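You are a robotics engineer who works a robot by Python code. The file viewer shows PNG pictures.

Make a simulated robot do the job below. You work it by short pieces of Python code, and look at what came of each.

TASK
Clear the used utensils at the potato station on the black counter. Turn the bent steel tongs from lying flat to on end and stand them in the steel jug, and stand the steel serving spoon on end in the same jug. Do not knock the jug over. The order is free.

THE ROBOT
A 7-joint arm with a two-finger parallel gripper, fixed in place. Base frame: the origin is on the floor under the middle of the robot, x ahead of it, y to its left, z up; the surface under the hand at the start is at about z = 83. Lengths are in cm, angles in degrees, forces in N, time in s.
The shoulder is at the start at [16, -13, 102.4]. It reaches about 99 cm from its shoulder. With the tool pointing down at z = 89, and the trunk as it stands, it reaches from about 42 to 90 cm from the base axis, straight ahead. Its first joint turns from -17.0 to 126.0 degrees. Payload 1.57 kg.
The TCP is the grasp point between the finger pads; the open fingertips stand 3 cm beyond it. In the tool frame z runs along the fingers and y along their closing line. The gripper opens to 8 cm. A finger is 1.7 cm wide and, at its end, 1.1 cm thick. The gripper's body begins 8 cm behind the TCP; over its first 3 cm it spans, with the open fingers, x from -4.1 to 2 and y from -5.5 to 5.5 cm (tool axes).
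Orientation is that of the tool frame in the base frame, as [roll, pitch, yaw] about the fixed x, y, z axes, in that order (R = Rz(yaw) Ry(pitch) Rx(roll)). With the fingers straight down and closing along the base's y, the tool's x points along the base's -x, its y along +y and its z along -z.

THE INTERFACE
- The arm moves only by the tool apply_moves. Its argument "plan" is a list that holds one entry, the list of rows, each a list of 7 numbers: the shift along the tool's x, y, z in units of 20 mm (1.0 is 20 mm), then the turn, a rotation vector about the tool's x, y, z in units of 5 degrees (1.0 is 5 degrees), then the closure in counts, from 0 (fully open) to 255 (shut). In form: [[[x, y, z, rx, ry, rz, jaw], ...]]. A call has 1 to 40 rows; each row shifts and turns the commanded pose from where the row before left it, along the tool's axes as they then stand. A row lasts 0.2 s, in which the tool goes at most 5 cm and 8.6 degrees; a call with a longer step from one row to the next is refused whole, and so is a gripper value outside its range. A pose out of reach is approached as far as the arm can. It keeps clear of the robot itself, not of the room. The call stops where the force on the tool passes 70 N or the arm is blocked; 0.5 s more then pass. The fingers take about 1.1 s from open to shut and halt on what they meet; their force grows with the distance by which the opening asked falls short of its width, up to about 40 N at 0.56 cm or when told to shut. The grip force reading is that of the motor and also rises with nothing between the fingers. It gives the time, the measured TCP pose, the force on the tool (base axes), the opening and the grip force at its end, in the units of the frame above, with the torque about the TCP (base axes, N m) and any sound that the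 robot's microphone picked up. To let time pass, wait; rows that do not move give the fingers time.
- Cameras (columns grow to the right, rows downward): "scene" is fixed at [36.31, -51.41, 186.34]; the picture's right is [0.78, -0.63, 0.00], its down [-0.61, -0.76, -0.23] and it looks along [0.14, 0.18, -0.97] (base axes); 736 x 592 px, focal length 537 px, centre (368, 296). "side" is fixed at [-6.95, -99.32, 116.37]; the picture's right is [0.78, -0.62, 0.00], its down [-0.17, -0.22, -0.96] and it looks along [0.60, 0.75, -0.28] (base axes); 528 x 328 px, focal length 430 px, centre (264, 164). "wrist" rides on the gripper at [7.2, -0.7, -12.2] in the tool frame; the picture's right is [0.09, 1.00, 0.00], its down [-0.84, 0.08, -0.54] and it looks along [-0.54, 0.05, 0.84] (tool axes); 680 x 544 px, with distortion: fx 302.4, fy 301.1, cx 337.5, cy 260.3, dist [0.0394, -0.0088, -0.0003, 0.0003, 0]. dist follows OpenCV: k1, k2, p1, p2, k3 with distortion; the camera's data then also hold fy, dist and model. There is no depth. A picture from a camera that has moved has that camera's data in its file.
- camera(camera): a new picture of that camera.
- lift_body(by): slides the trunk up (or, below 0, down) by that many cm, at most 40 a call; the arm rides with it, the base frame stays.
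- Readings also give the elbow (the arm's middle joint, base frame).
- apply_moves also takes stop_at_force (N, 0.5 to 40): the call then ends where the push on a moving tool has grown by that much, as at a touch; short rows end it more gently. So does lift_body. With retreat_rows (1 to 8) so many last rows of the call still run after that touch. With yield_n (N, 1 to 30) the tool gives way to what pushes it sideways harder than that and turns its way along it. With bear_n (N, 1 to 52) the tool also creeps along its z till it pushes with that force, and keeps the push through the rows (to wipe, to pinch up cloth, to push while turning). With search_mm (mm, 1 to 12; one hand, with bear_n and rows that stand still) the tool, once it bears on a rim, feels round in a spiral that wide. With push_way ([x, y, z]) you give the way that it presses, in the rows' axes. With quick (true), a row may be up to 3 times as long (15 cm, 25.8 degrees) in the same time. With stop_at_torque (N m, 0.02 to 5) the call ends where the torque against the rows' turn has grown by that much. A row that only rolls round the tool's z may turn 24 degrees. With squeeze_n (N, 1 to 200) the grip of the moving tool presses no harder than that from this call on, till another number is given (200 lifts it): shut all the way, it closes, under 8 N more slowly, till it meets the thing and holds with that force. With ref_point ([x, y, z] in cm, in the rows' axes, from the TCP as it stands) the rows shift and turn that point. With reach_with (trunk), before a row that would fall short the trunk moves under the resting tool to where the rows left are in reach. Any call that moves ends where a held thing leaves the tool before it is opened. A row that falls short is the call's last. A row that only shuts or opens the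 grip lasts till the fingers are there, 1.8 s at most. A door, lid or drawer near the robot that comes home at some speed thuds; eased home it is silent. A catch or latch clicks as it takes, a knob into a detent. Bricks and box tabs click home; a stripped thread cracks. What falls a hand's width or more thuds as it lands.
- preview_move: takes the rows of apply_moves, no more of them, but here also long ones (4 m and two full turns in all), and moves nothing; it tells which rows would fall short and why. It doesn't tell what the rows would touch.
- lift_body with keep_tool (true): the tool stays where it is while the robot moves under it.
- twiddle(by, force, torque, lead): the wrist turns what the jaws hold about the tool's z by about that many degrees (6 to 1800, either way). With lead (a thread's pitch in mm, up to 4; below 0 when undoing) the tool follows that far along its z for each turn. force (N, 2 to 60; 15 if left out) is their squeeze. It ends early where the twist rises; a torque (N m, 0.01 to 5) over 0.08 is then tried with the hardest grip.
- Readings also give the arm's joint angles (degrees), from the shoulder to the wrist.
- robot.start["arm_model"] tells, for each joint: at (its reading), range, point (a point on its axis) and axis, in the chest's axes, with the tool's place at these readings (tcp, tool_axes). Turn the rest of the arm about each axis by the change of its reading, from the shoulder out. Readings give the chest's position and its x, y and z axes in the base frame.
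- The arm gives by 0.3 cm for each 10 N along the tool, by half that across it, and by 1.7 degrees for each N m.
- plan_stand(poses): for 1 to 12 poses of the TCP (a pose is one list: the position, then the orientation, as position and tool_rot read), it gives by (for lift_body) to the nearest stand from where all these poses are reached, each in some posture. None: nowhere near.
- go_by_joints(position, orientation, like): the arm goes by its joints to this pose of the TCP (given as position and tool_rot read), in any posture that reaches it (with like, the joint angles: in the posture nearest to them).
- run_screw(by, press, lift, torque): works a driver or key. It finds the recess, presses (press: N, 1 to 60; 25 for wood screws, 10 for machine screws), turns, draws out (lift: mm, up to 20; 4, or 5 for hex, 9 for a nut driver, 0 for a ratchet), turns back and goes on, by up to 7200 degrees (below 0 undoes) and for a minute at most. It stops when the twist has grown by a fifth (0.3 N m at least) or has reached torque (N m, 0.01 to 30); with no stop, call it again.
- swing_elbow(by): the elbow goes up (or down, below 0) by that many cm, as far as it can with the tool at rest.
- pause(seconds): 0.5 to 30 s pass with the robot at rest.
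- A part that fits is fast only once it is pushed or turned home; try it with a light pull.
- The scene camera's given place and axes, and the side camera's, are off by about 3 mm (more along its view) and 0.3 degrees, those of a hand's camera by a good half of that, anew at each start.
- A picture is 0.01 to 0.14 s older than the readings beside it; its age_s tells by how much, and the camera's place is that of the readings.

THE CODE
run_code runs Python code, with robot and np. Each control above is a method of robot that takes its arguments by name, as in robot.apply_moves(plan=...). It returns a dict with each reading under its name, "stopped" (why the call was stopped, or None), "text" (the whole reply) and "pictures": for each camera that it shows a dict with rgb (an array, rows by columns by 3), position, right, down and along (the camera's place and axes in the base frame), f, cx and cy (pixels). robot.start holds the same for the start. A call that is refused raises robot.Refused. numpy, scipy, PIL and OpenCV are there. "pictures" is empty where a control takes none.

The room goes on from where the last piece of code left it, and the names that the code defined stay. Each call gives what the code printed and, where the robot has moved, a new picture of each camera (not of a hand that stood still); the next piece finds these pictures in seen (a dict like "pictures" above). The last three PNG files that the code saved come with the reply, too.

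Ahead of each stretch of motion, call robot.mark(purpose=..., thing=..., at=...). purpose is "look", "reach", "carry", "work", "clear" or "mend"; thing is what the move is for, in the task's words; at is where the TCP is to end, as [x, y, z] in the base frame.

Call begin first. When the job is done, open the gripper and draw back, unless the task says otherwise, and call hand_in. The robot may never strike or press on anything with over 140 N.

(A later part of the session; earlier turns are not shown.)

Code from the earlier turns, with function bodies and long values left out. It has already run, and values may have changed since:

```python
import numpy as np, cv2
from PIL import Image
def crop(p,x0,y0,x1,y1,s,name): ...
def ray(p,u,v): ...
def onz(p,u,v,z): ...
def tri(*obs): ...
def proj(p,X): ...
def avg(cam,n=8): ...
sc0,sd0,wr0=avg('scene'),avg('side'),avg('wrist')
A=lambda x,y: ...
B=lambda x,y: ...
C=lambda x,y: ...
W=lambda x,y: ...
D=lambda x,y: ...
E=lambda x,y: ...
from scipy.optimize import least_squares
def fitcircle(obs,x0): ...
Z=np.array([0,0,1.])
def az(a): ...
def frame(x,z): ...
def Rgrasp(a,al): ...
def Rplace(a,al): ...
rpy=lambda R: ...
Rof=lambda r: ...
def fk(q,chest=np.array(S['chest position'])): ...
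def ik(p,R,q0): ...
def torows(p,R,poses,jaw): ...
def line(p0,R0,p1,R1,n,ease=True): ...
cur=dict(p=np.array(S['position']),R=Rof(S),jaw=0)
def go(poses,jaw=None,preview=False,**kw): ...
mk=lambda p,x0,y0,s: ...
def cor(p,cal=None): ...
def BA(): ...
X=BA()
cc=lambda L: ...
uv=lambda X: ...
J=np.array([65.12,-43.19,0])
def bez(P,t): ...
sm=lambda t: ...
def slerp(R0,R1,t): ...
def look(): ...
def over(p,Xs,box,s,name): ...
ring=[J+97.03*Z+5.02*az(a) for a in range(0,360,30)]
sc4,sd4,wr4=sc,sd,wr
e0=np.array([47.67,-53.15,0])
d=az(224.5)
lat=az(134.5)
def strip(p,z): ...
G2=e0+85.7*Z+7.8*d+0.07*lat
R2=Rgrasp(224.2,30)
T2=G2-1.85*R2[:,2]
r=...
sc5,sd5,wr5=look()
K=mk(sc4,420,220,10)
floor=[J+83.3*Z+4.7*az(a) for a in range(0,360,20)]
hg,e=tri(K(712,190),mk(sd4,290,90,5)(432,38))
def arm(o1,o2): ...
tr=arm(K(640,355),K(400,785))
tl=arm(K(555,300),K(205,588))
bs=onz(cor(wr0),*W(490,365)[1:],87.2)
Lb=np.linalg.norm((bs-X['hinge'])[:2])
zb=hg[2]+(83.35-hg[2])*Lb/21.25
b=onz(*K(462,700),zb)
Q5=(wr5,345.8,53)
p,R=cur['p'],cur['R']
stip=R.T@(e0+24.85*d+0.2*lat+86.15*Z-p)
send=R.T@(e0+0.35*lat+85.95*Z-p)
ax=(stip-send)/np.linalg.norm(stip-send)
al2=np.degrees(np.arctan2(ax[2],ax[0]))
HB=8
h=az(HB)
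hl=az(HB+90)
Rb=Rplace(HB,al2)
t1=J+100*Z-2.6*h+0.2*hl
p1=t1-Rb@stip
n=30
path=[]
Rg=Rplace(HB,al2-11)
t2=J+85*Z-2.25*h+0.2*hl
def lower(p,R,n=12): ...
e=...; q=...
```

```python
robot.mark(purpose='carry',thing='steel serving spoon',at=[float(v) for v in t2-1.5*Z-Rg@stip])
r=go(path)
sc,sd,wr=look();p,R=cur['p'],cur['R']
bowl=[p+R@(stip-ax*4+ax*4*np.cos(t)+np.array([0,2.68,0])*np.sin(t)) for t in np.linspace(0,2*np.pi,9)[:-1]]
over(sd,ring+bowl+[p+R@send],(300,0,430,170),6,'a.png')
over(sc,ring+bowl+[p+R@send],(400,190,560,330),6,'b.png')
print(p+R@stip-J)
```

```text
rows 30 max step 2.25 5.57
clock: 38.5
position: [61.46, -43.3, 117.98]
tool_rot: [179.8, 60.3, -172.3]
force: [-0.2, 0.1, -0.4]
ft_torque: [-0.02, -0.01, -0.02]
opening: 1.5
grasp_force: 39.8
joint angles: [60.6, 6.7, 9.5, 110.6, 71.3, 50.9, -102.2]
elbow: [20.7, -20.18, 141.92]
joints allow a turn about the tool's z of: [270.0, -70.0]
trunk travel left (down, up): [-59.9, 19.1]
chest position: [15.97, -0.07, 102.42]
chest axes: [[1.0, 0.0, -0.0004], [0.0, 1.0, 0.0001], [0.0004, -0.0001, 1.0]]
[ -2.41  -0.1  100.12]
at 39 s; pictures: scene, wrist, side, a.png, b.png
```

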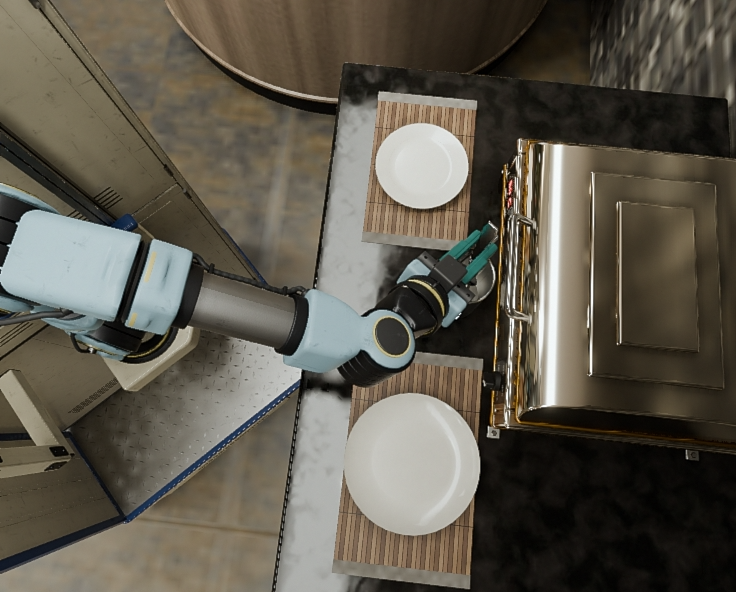

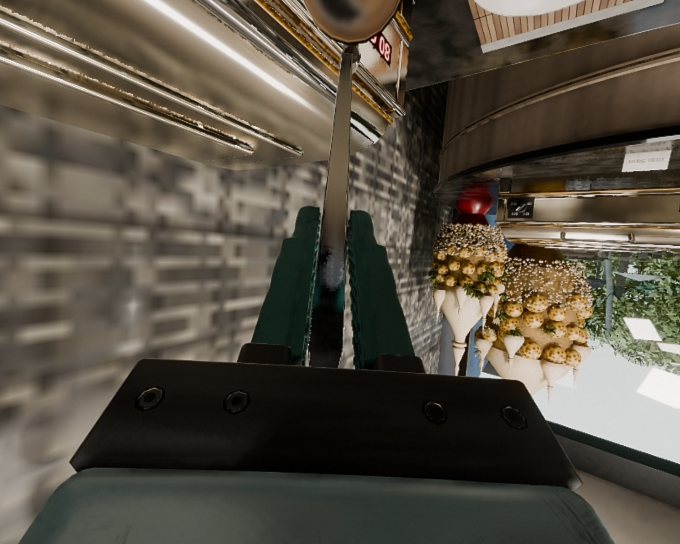

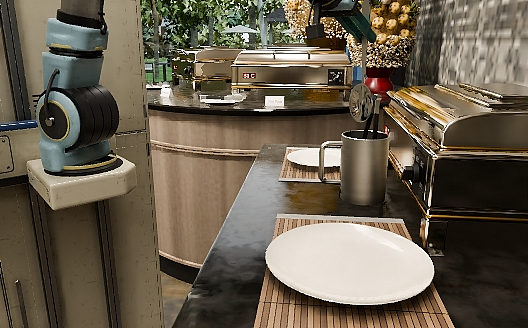

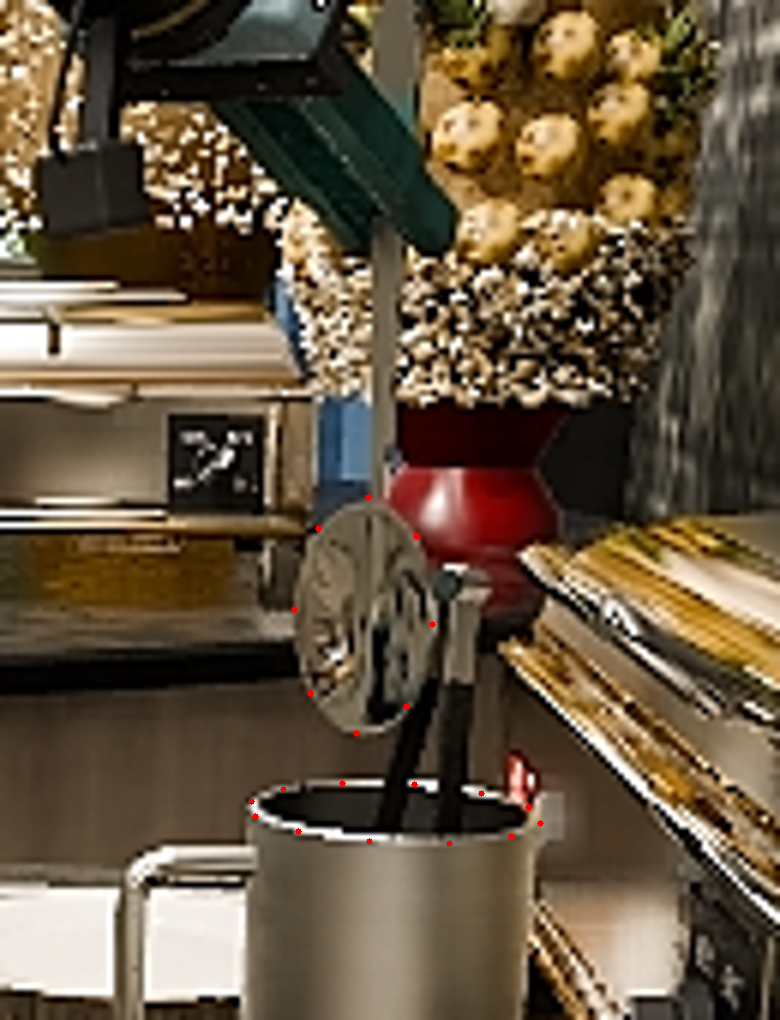

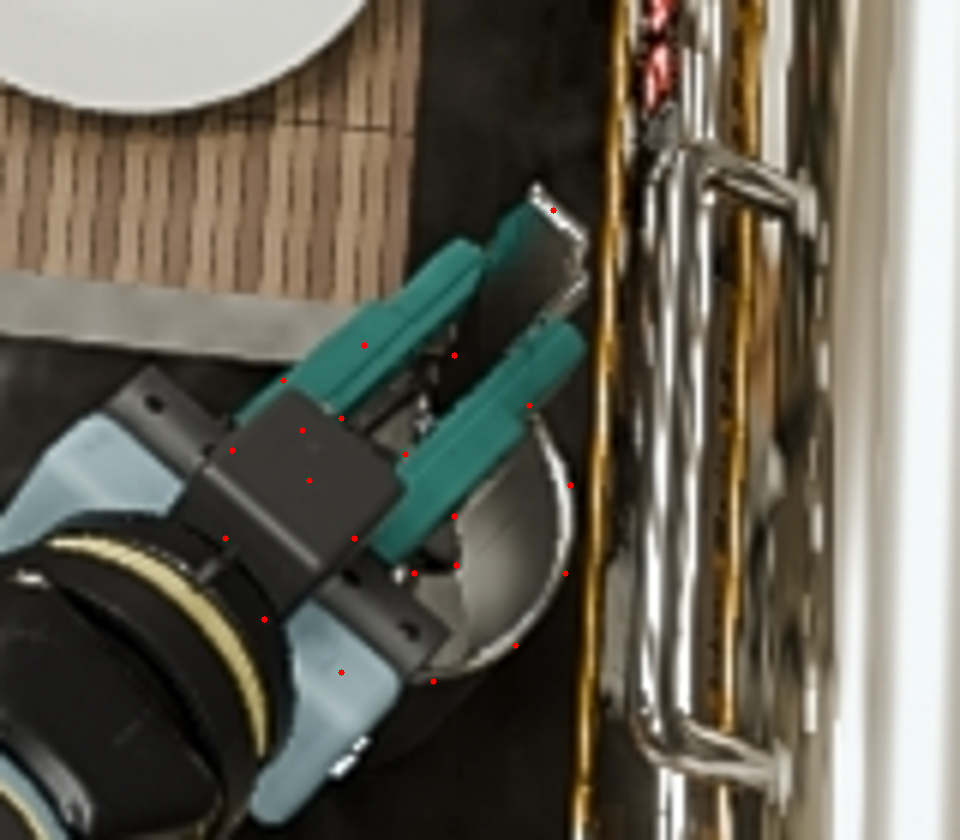

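```python
t2=J+87*Z-2.3*h+0.2*hl;Rg=Rplace(HB,al2-8.5)
r=go(lower(cur['p'],cur['R'],12))
Rh=Rplace(HB,al2-11);t3=J+82.9*Z-2.25*h+0.2*hl
if r['stopped'] is None and np.linalg.norm(r['force'])<3:
    p,R=cur['p'],cur['R'];t=p+R@stip
    ss=np.r_[.08,.2,.32,.44,.55,.64,.71,np.linspace(.76,1,8)]
    r=go([(t+(t3-t)*s-slerp(R,Rh,min(1,s/.8))@stip,slerp(R,Rh,min(1,s/.8))) for s in ss],stop_at_force=2.5)
sc,sd,wr=look();p,R=cur['p'],cur['R'];print('tip',p+R@stip-J)
over(sd,ring+[p+R@stip,p+R@send],(300,50,430,220),6,'a.png')
over(wr,ring,(180,0,520,360),3,'b.png')
```

```text
rows 12 max step 1.71 1.23
clock: 41.8
position: [59.04, -43.6, 104.49]
tool_rot: [179.7, 68.4, -172.0]
force: [1.0, -0.2, -0.7]
ft_torque: [-0.02, 0.05, 0.02]
opening: 1.5
grasp_force: 39.6
joint angles: [64.8, 18.5, 9.6, 126.1, 96.5, 55.2, -142.0]
elbow: [23.64, -27.53, 139.46]
joints allow a turn about the tool's z of: [310.0, -30.0]
trunk travel left (down, up): [-59.9, 19.1]
chest position: [15.97, -0.07, 102.42]
chest axes: [[1.0, 0.0, -0.0004], [0.0, 1.0, 0.0002], [0.0004, -0.0002, 1.0]]
rows 15 max step 0.53 0.43
clock: 44.9
position: [58.12, -43.67, 100.72]
tool_rot: [-179.5, 71.4, -171.8]
force: [0.6, -0.2, -0.4]
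ft_torque: [-0.02, -0.05, -0.01]
opening: 1.5
grasp_force: 39.5
joint angles: [65.9, 23.7, 9.3, 129.0, 102.3, 59.0, -152.7]
elbow: [24.75, -30.57, 138.07]
joints allow a turn about the tool's z of: [320.0, -20.0]
trunk travel left (down, up): [-59.9, 19.1]
chest position: [15.97, -0.08, 102.41]
chest axes: [[1.0, 0.0, -0.0004], [0.0, 1.0, 0.0003], [0.0004, -0.0003, 1.0]]
stopped in row 13: the force on the tool changed by as much as was asked; the commanded pose now lies on the row's line, as far along as the tool got
tip [-2.36 -0.09 83.44]
at 45 s; pictures: scene, wrist, side, a.png, b.png
```

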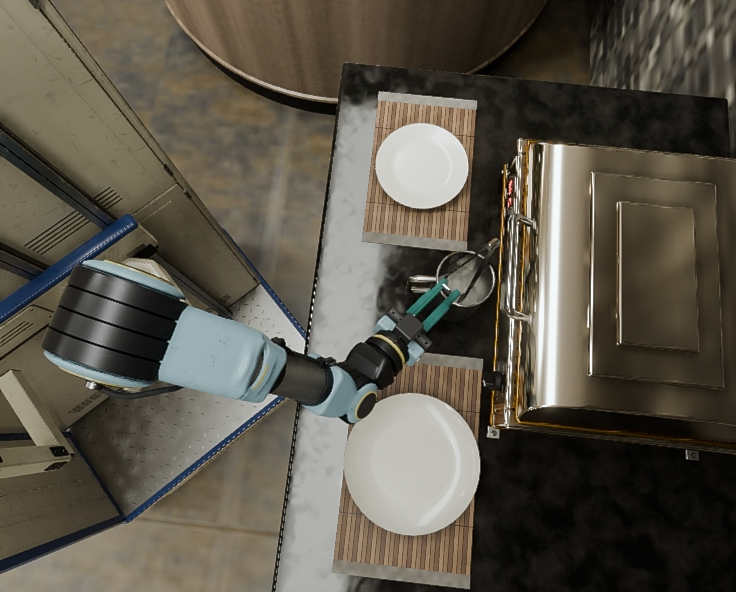

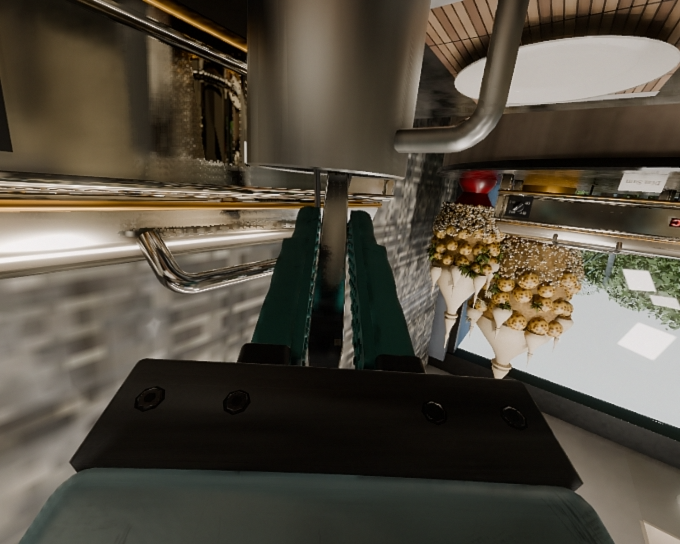

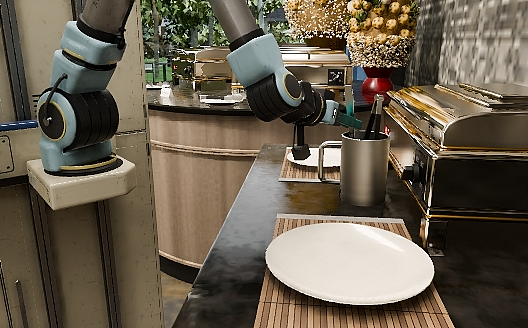

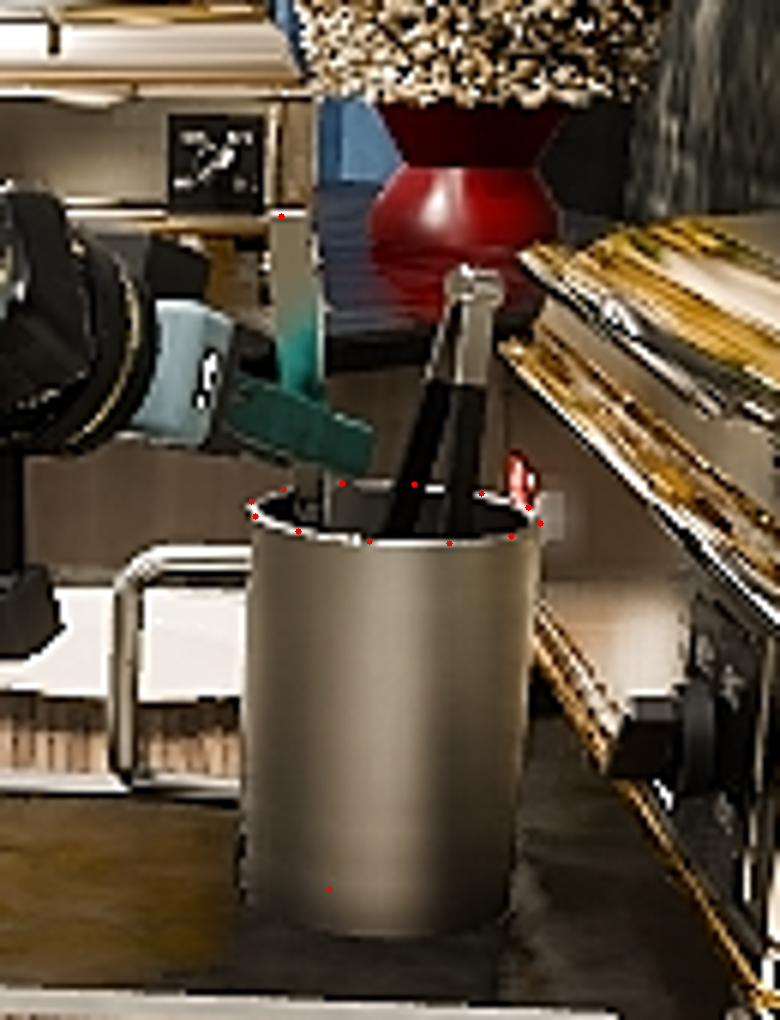

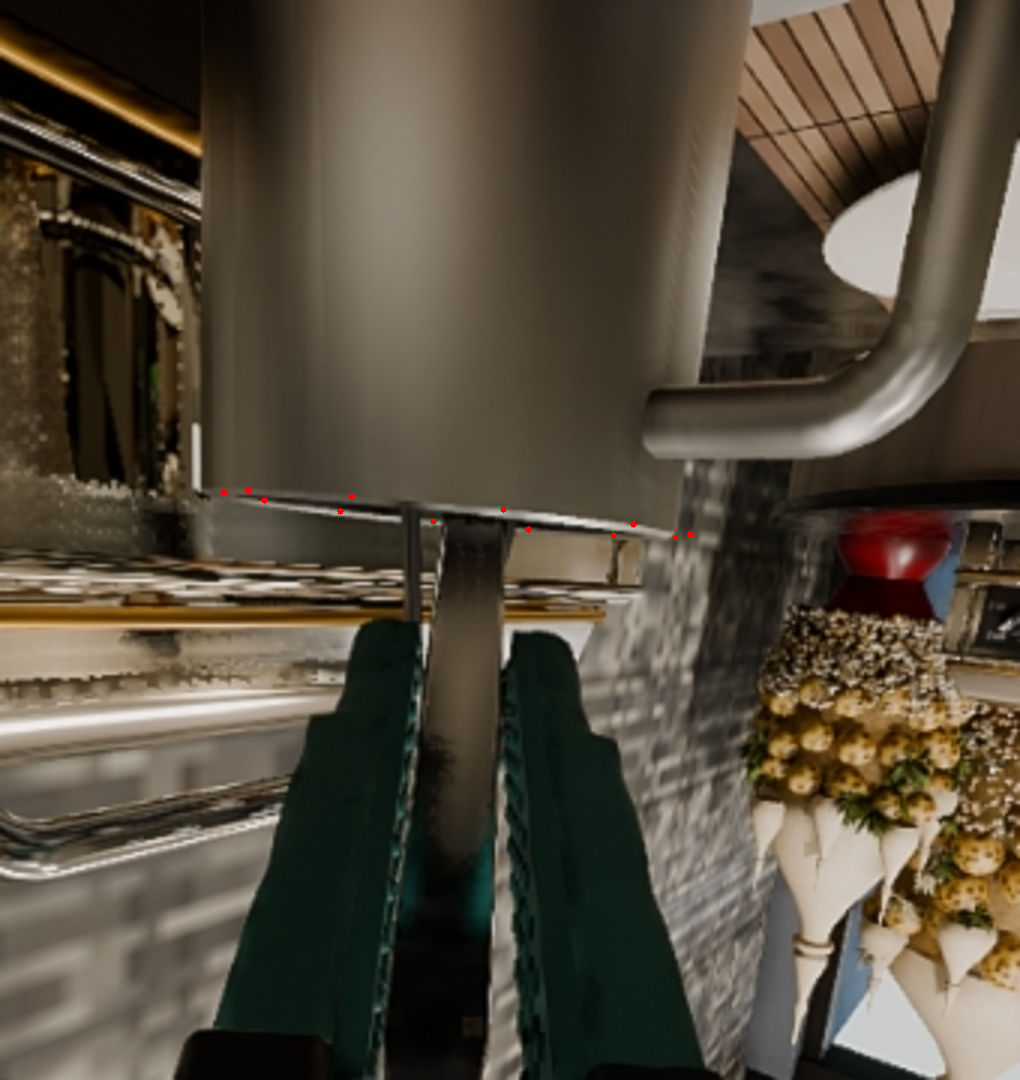

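```python
robot.mark(purpose='clear',thing='steel serving spoon',at=[float(v) for v in cur['p']-8*h+8*Z])
r=go([(cur['p'],cur['R'])]*6,np.array([195,185,165,140,120,120]))
sc,sd,wr=look()
over(sd,ring,(300,50,430,220),6,'a.png')
over(sc,ring,(400,220,520,340),8,'b.png')
```

```text
rows 6 max step 0.0 0.0
clock: 46.5
position: [58.1, -43.64, 100.72]
tool_rot: [-179.8, 71.3, -172.1]
force: [1.1, -0.2, 0.3]
mean force: [0.15, 0.03, -0.2]
ft_torque: [-0.02, -0.01, -0.01]
opening: 4.28
grasp_force: 0.0
joint angles: [65.9, 23.6, 9.3, 129.1, 102.2, 58.9, -152.6]
elbow: [24.75, -30.57, 138.07]
joints allow a turn about the tool's z of: [320.0, -20.0]
trunk travel left (down, up): [-59.9, 19.1]
chest position: [15.97, -0.08, 102.42]
chest axes: [[1.0, 0.0, -0.0004], [0.0, 1.0, 0.0003], [0.0004, -0.0003, 1.0]]
at 47 s; pictures: scene, wrist, side, a.png, b.png
```

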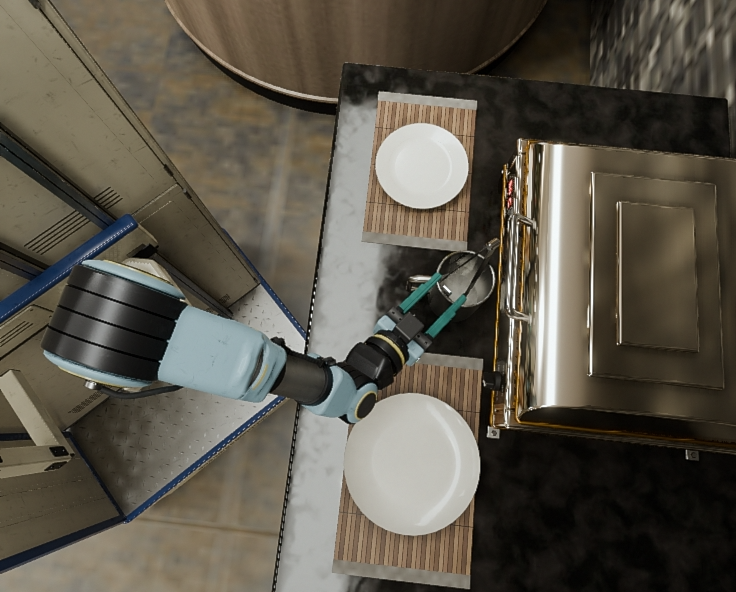

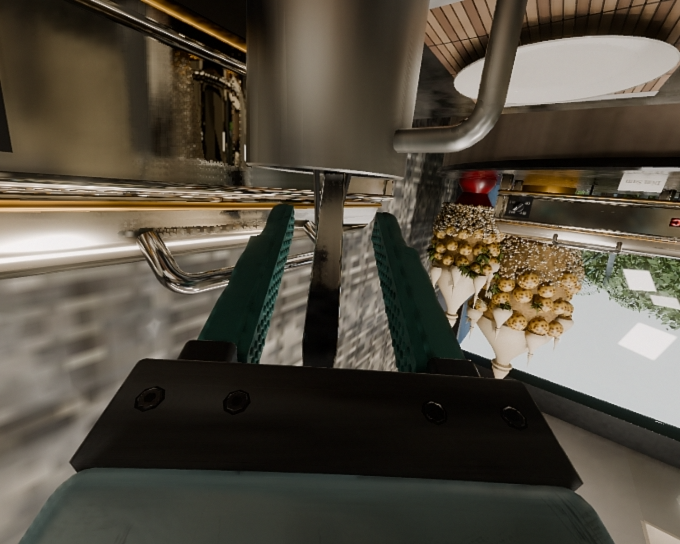

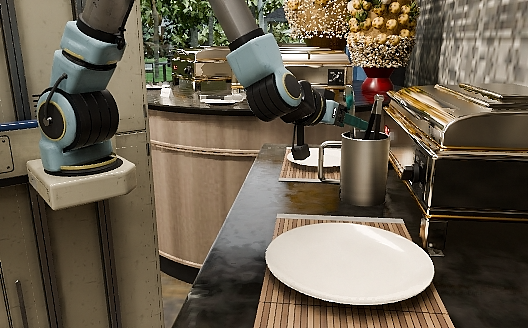

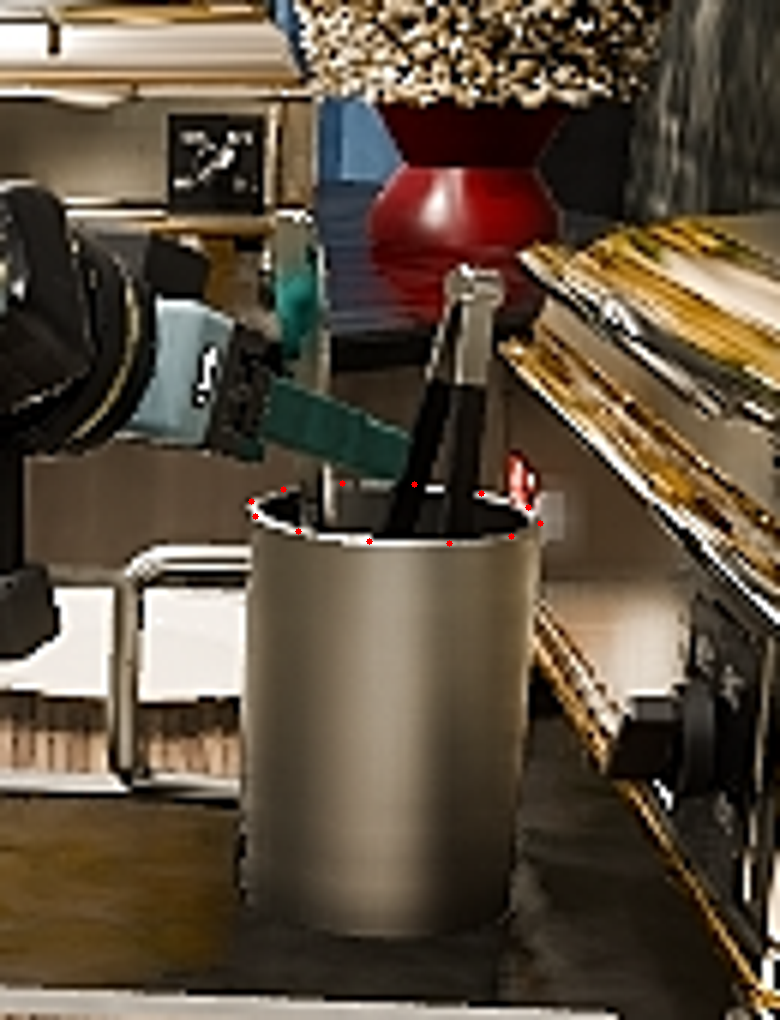

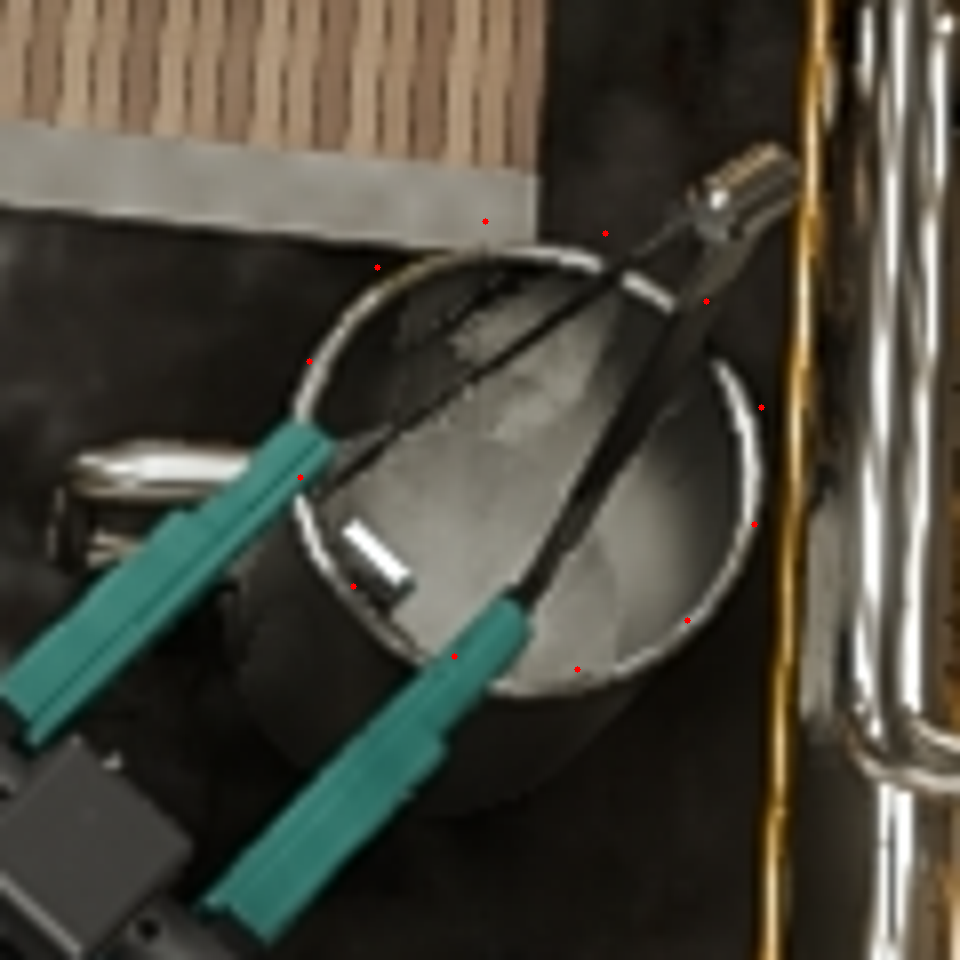

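```python
p,R=cur['p'],cur['R'];pe=p-12*R[:,2]+5*Z;Re=Rplace(HB,30)
path=line(p,R,pe,Re,12);jw=np.linspace(100,0,12).round()
pv=go(path,jw,preview=True)
if 'every row is in reach' in pv['text']:
    robot.mark(purpose='clear',thing='steel serving spoon',at=[float(v) for v in pe])
    r=go(path,jw)
    sa,sb,sw=look()
    print(robot.pause(seconds=2)['text'])
    sc,sd,wr=look()
    print('change',np.abs(sw['rgb'].astype(int)-wr['rgb'])[0:260,250:420].mean(),np.abs(sb['rgb'].astype(int)-sd['rgb'])[70:210,320:400].max())
    crop(sd,300,50,430,220,6,'a.png');crop(sc,400,220,520,340,8,'b.png')
    Image.fromarray(np.clip(np.abs(sc['rgb'].astype(int)-sc0['rgb'])*3,0,255).astype(np.uint8)).save('c.png')
```

```text
rows 12 max step 1.86 1.46
every row is in reach
rows 12 max step 1.86 1.46
clock: 49.3
position: [46.84, -45.34, 109.46]
tool_rot: [-179.7, 60.8, -171.7]
force: [0.5, -0.3, -0.6]
ft_torque: [-0.01, -0.02, 0.02]
opening: 7.98
grasp_force: 0.0
joint angles: [73.2, 6.0, 1.3, 127.1, 73.4, 63.4, -126.7]
elbow: [18.31, -20.9, 142.1]
joints allow a turn about the tool's z of: [290.0, -40.0]
trunk travel left (down, up): [-59.9, 19.1]
chest position: [15.96, -0.07, 102.42]
chest axes: [[1.0, 0.0, -0.0003], [0.0, 1.0, 0.0002], [0.0003, -0.0002, 1.0]]
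clock: 51.3
position: [46.85, -45.34, 109.45]
tool_rot: [-179.7, 60.8, -171.7]
force: [-0.8, 0.7, -0.6]
mean force: [0.45, -0.22, -0.04]
ft_torque: [0.01, 0.0, 0.03]
opening: 7.98
grasp_force: 0.1
joint angles: [73.2, 6.0, 1.3, 127.1, 73.5, 63.4, -126.8]
elbow: [18.31, -20.9, 142.1]
trunk travel left (down, up): [-59.9, 19.1]
chest position: [15.96, -0.07, 102.42]
chest axes: [[1.0, 0.0, -0.0003], [0.0, 1.0, 0.0002], [0.0003, -0.0002, 1.0]]
change 4.7959426847662145 30
at 51 s; pictures: scene, wrist, side, a.png, b.png, c.png
```

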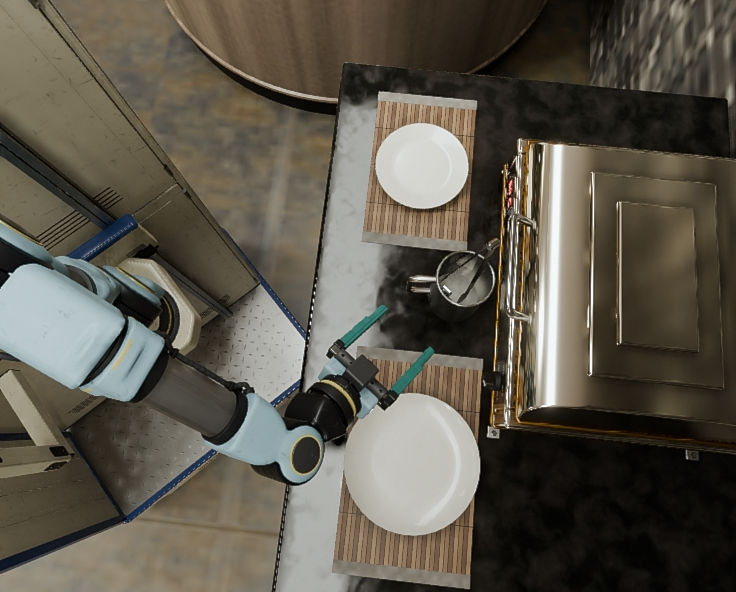

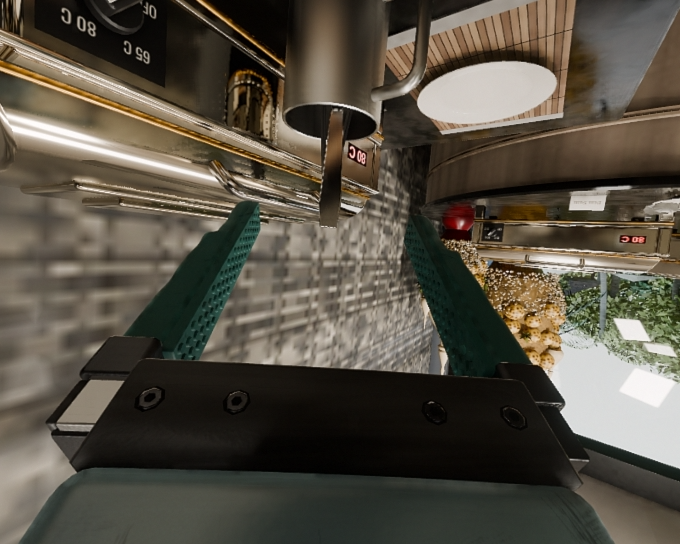

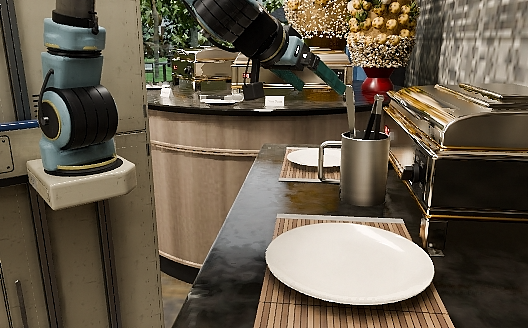

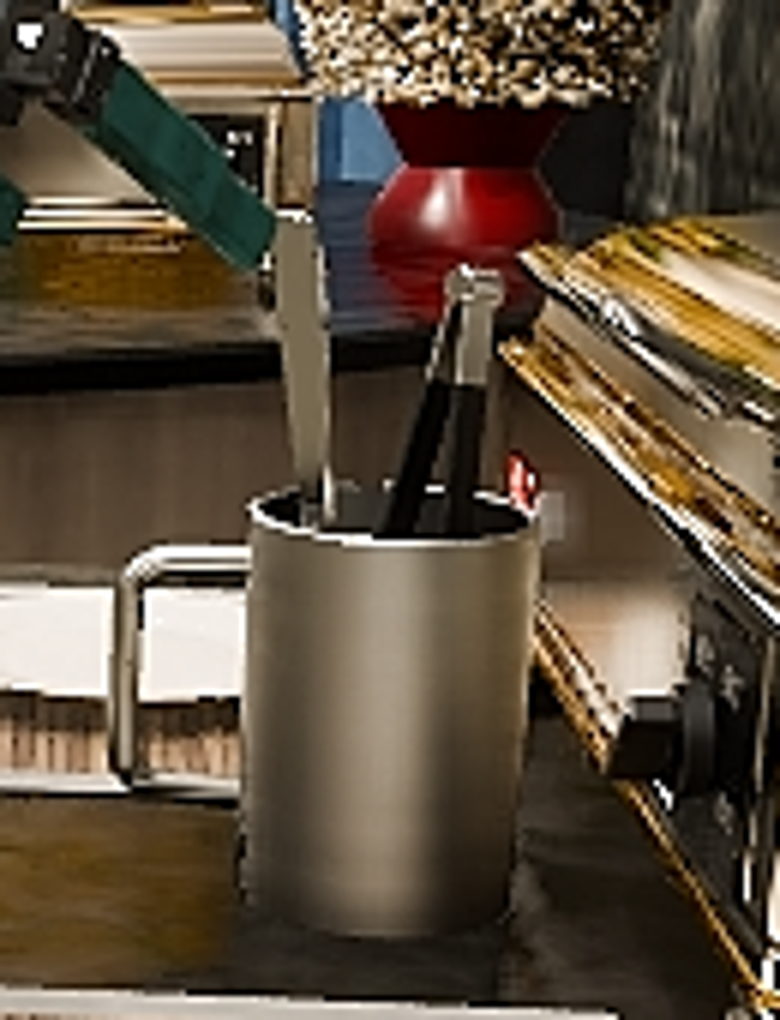

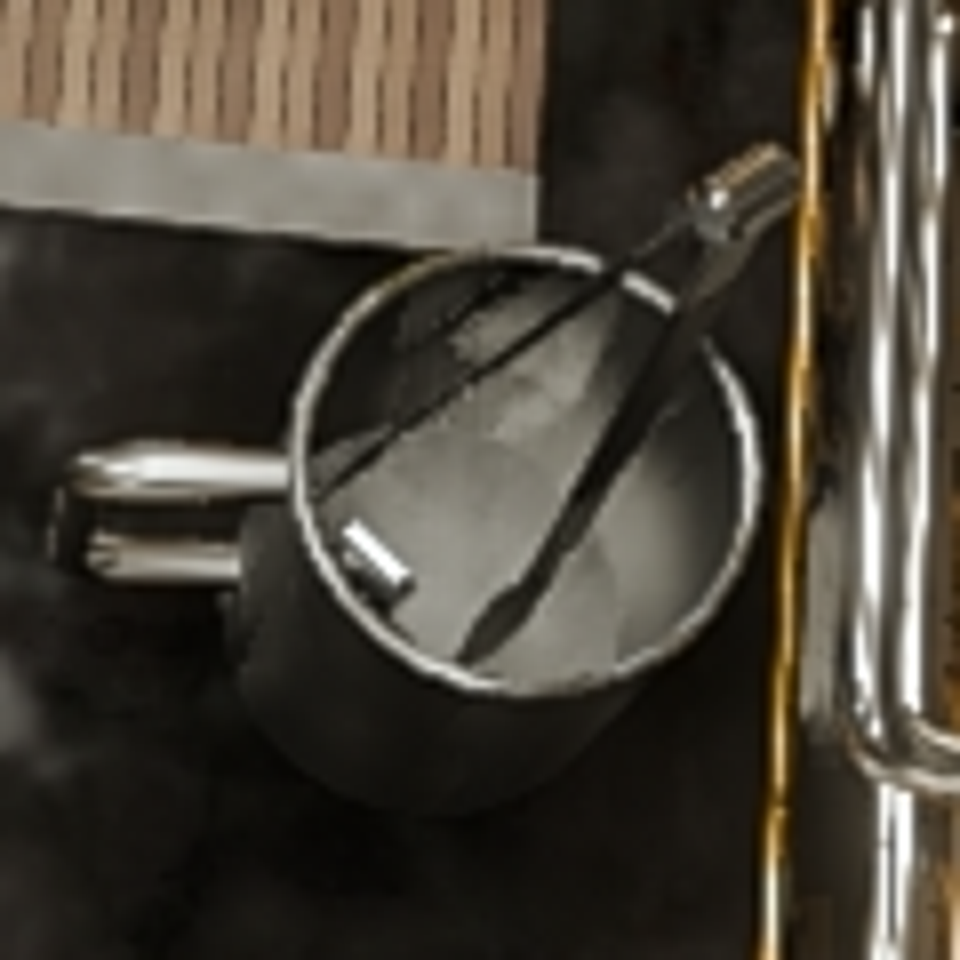

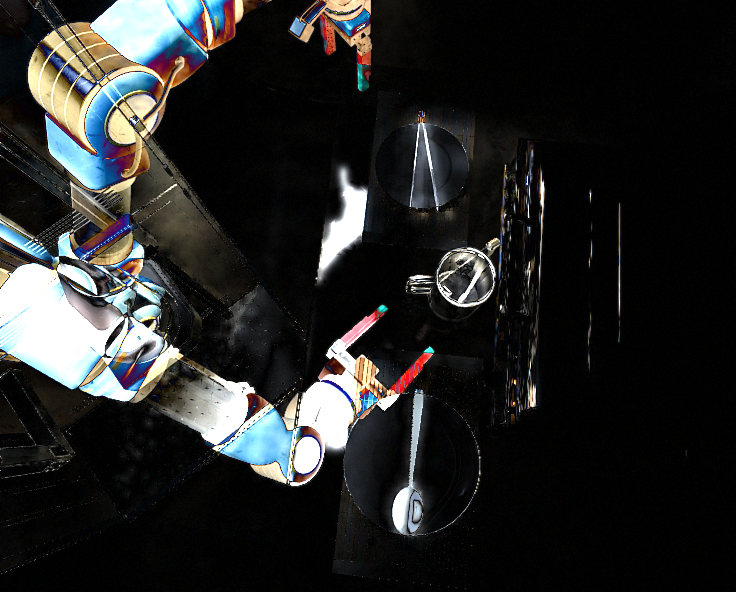

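Request:
hand_in()

```text
Handed in.
```

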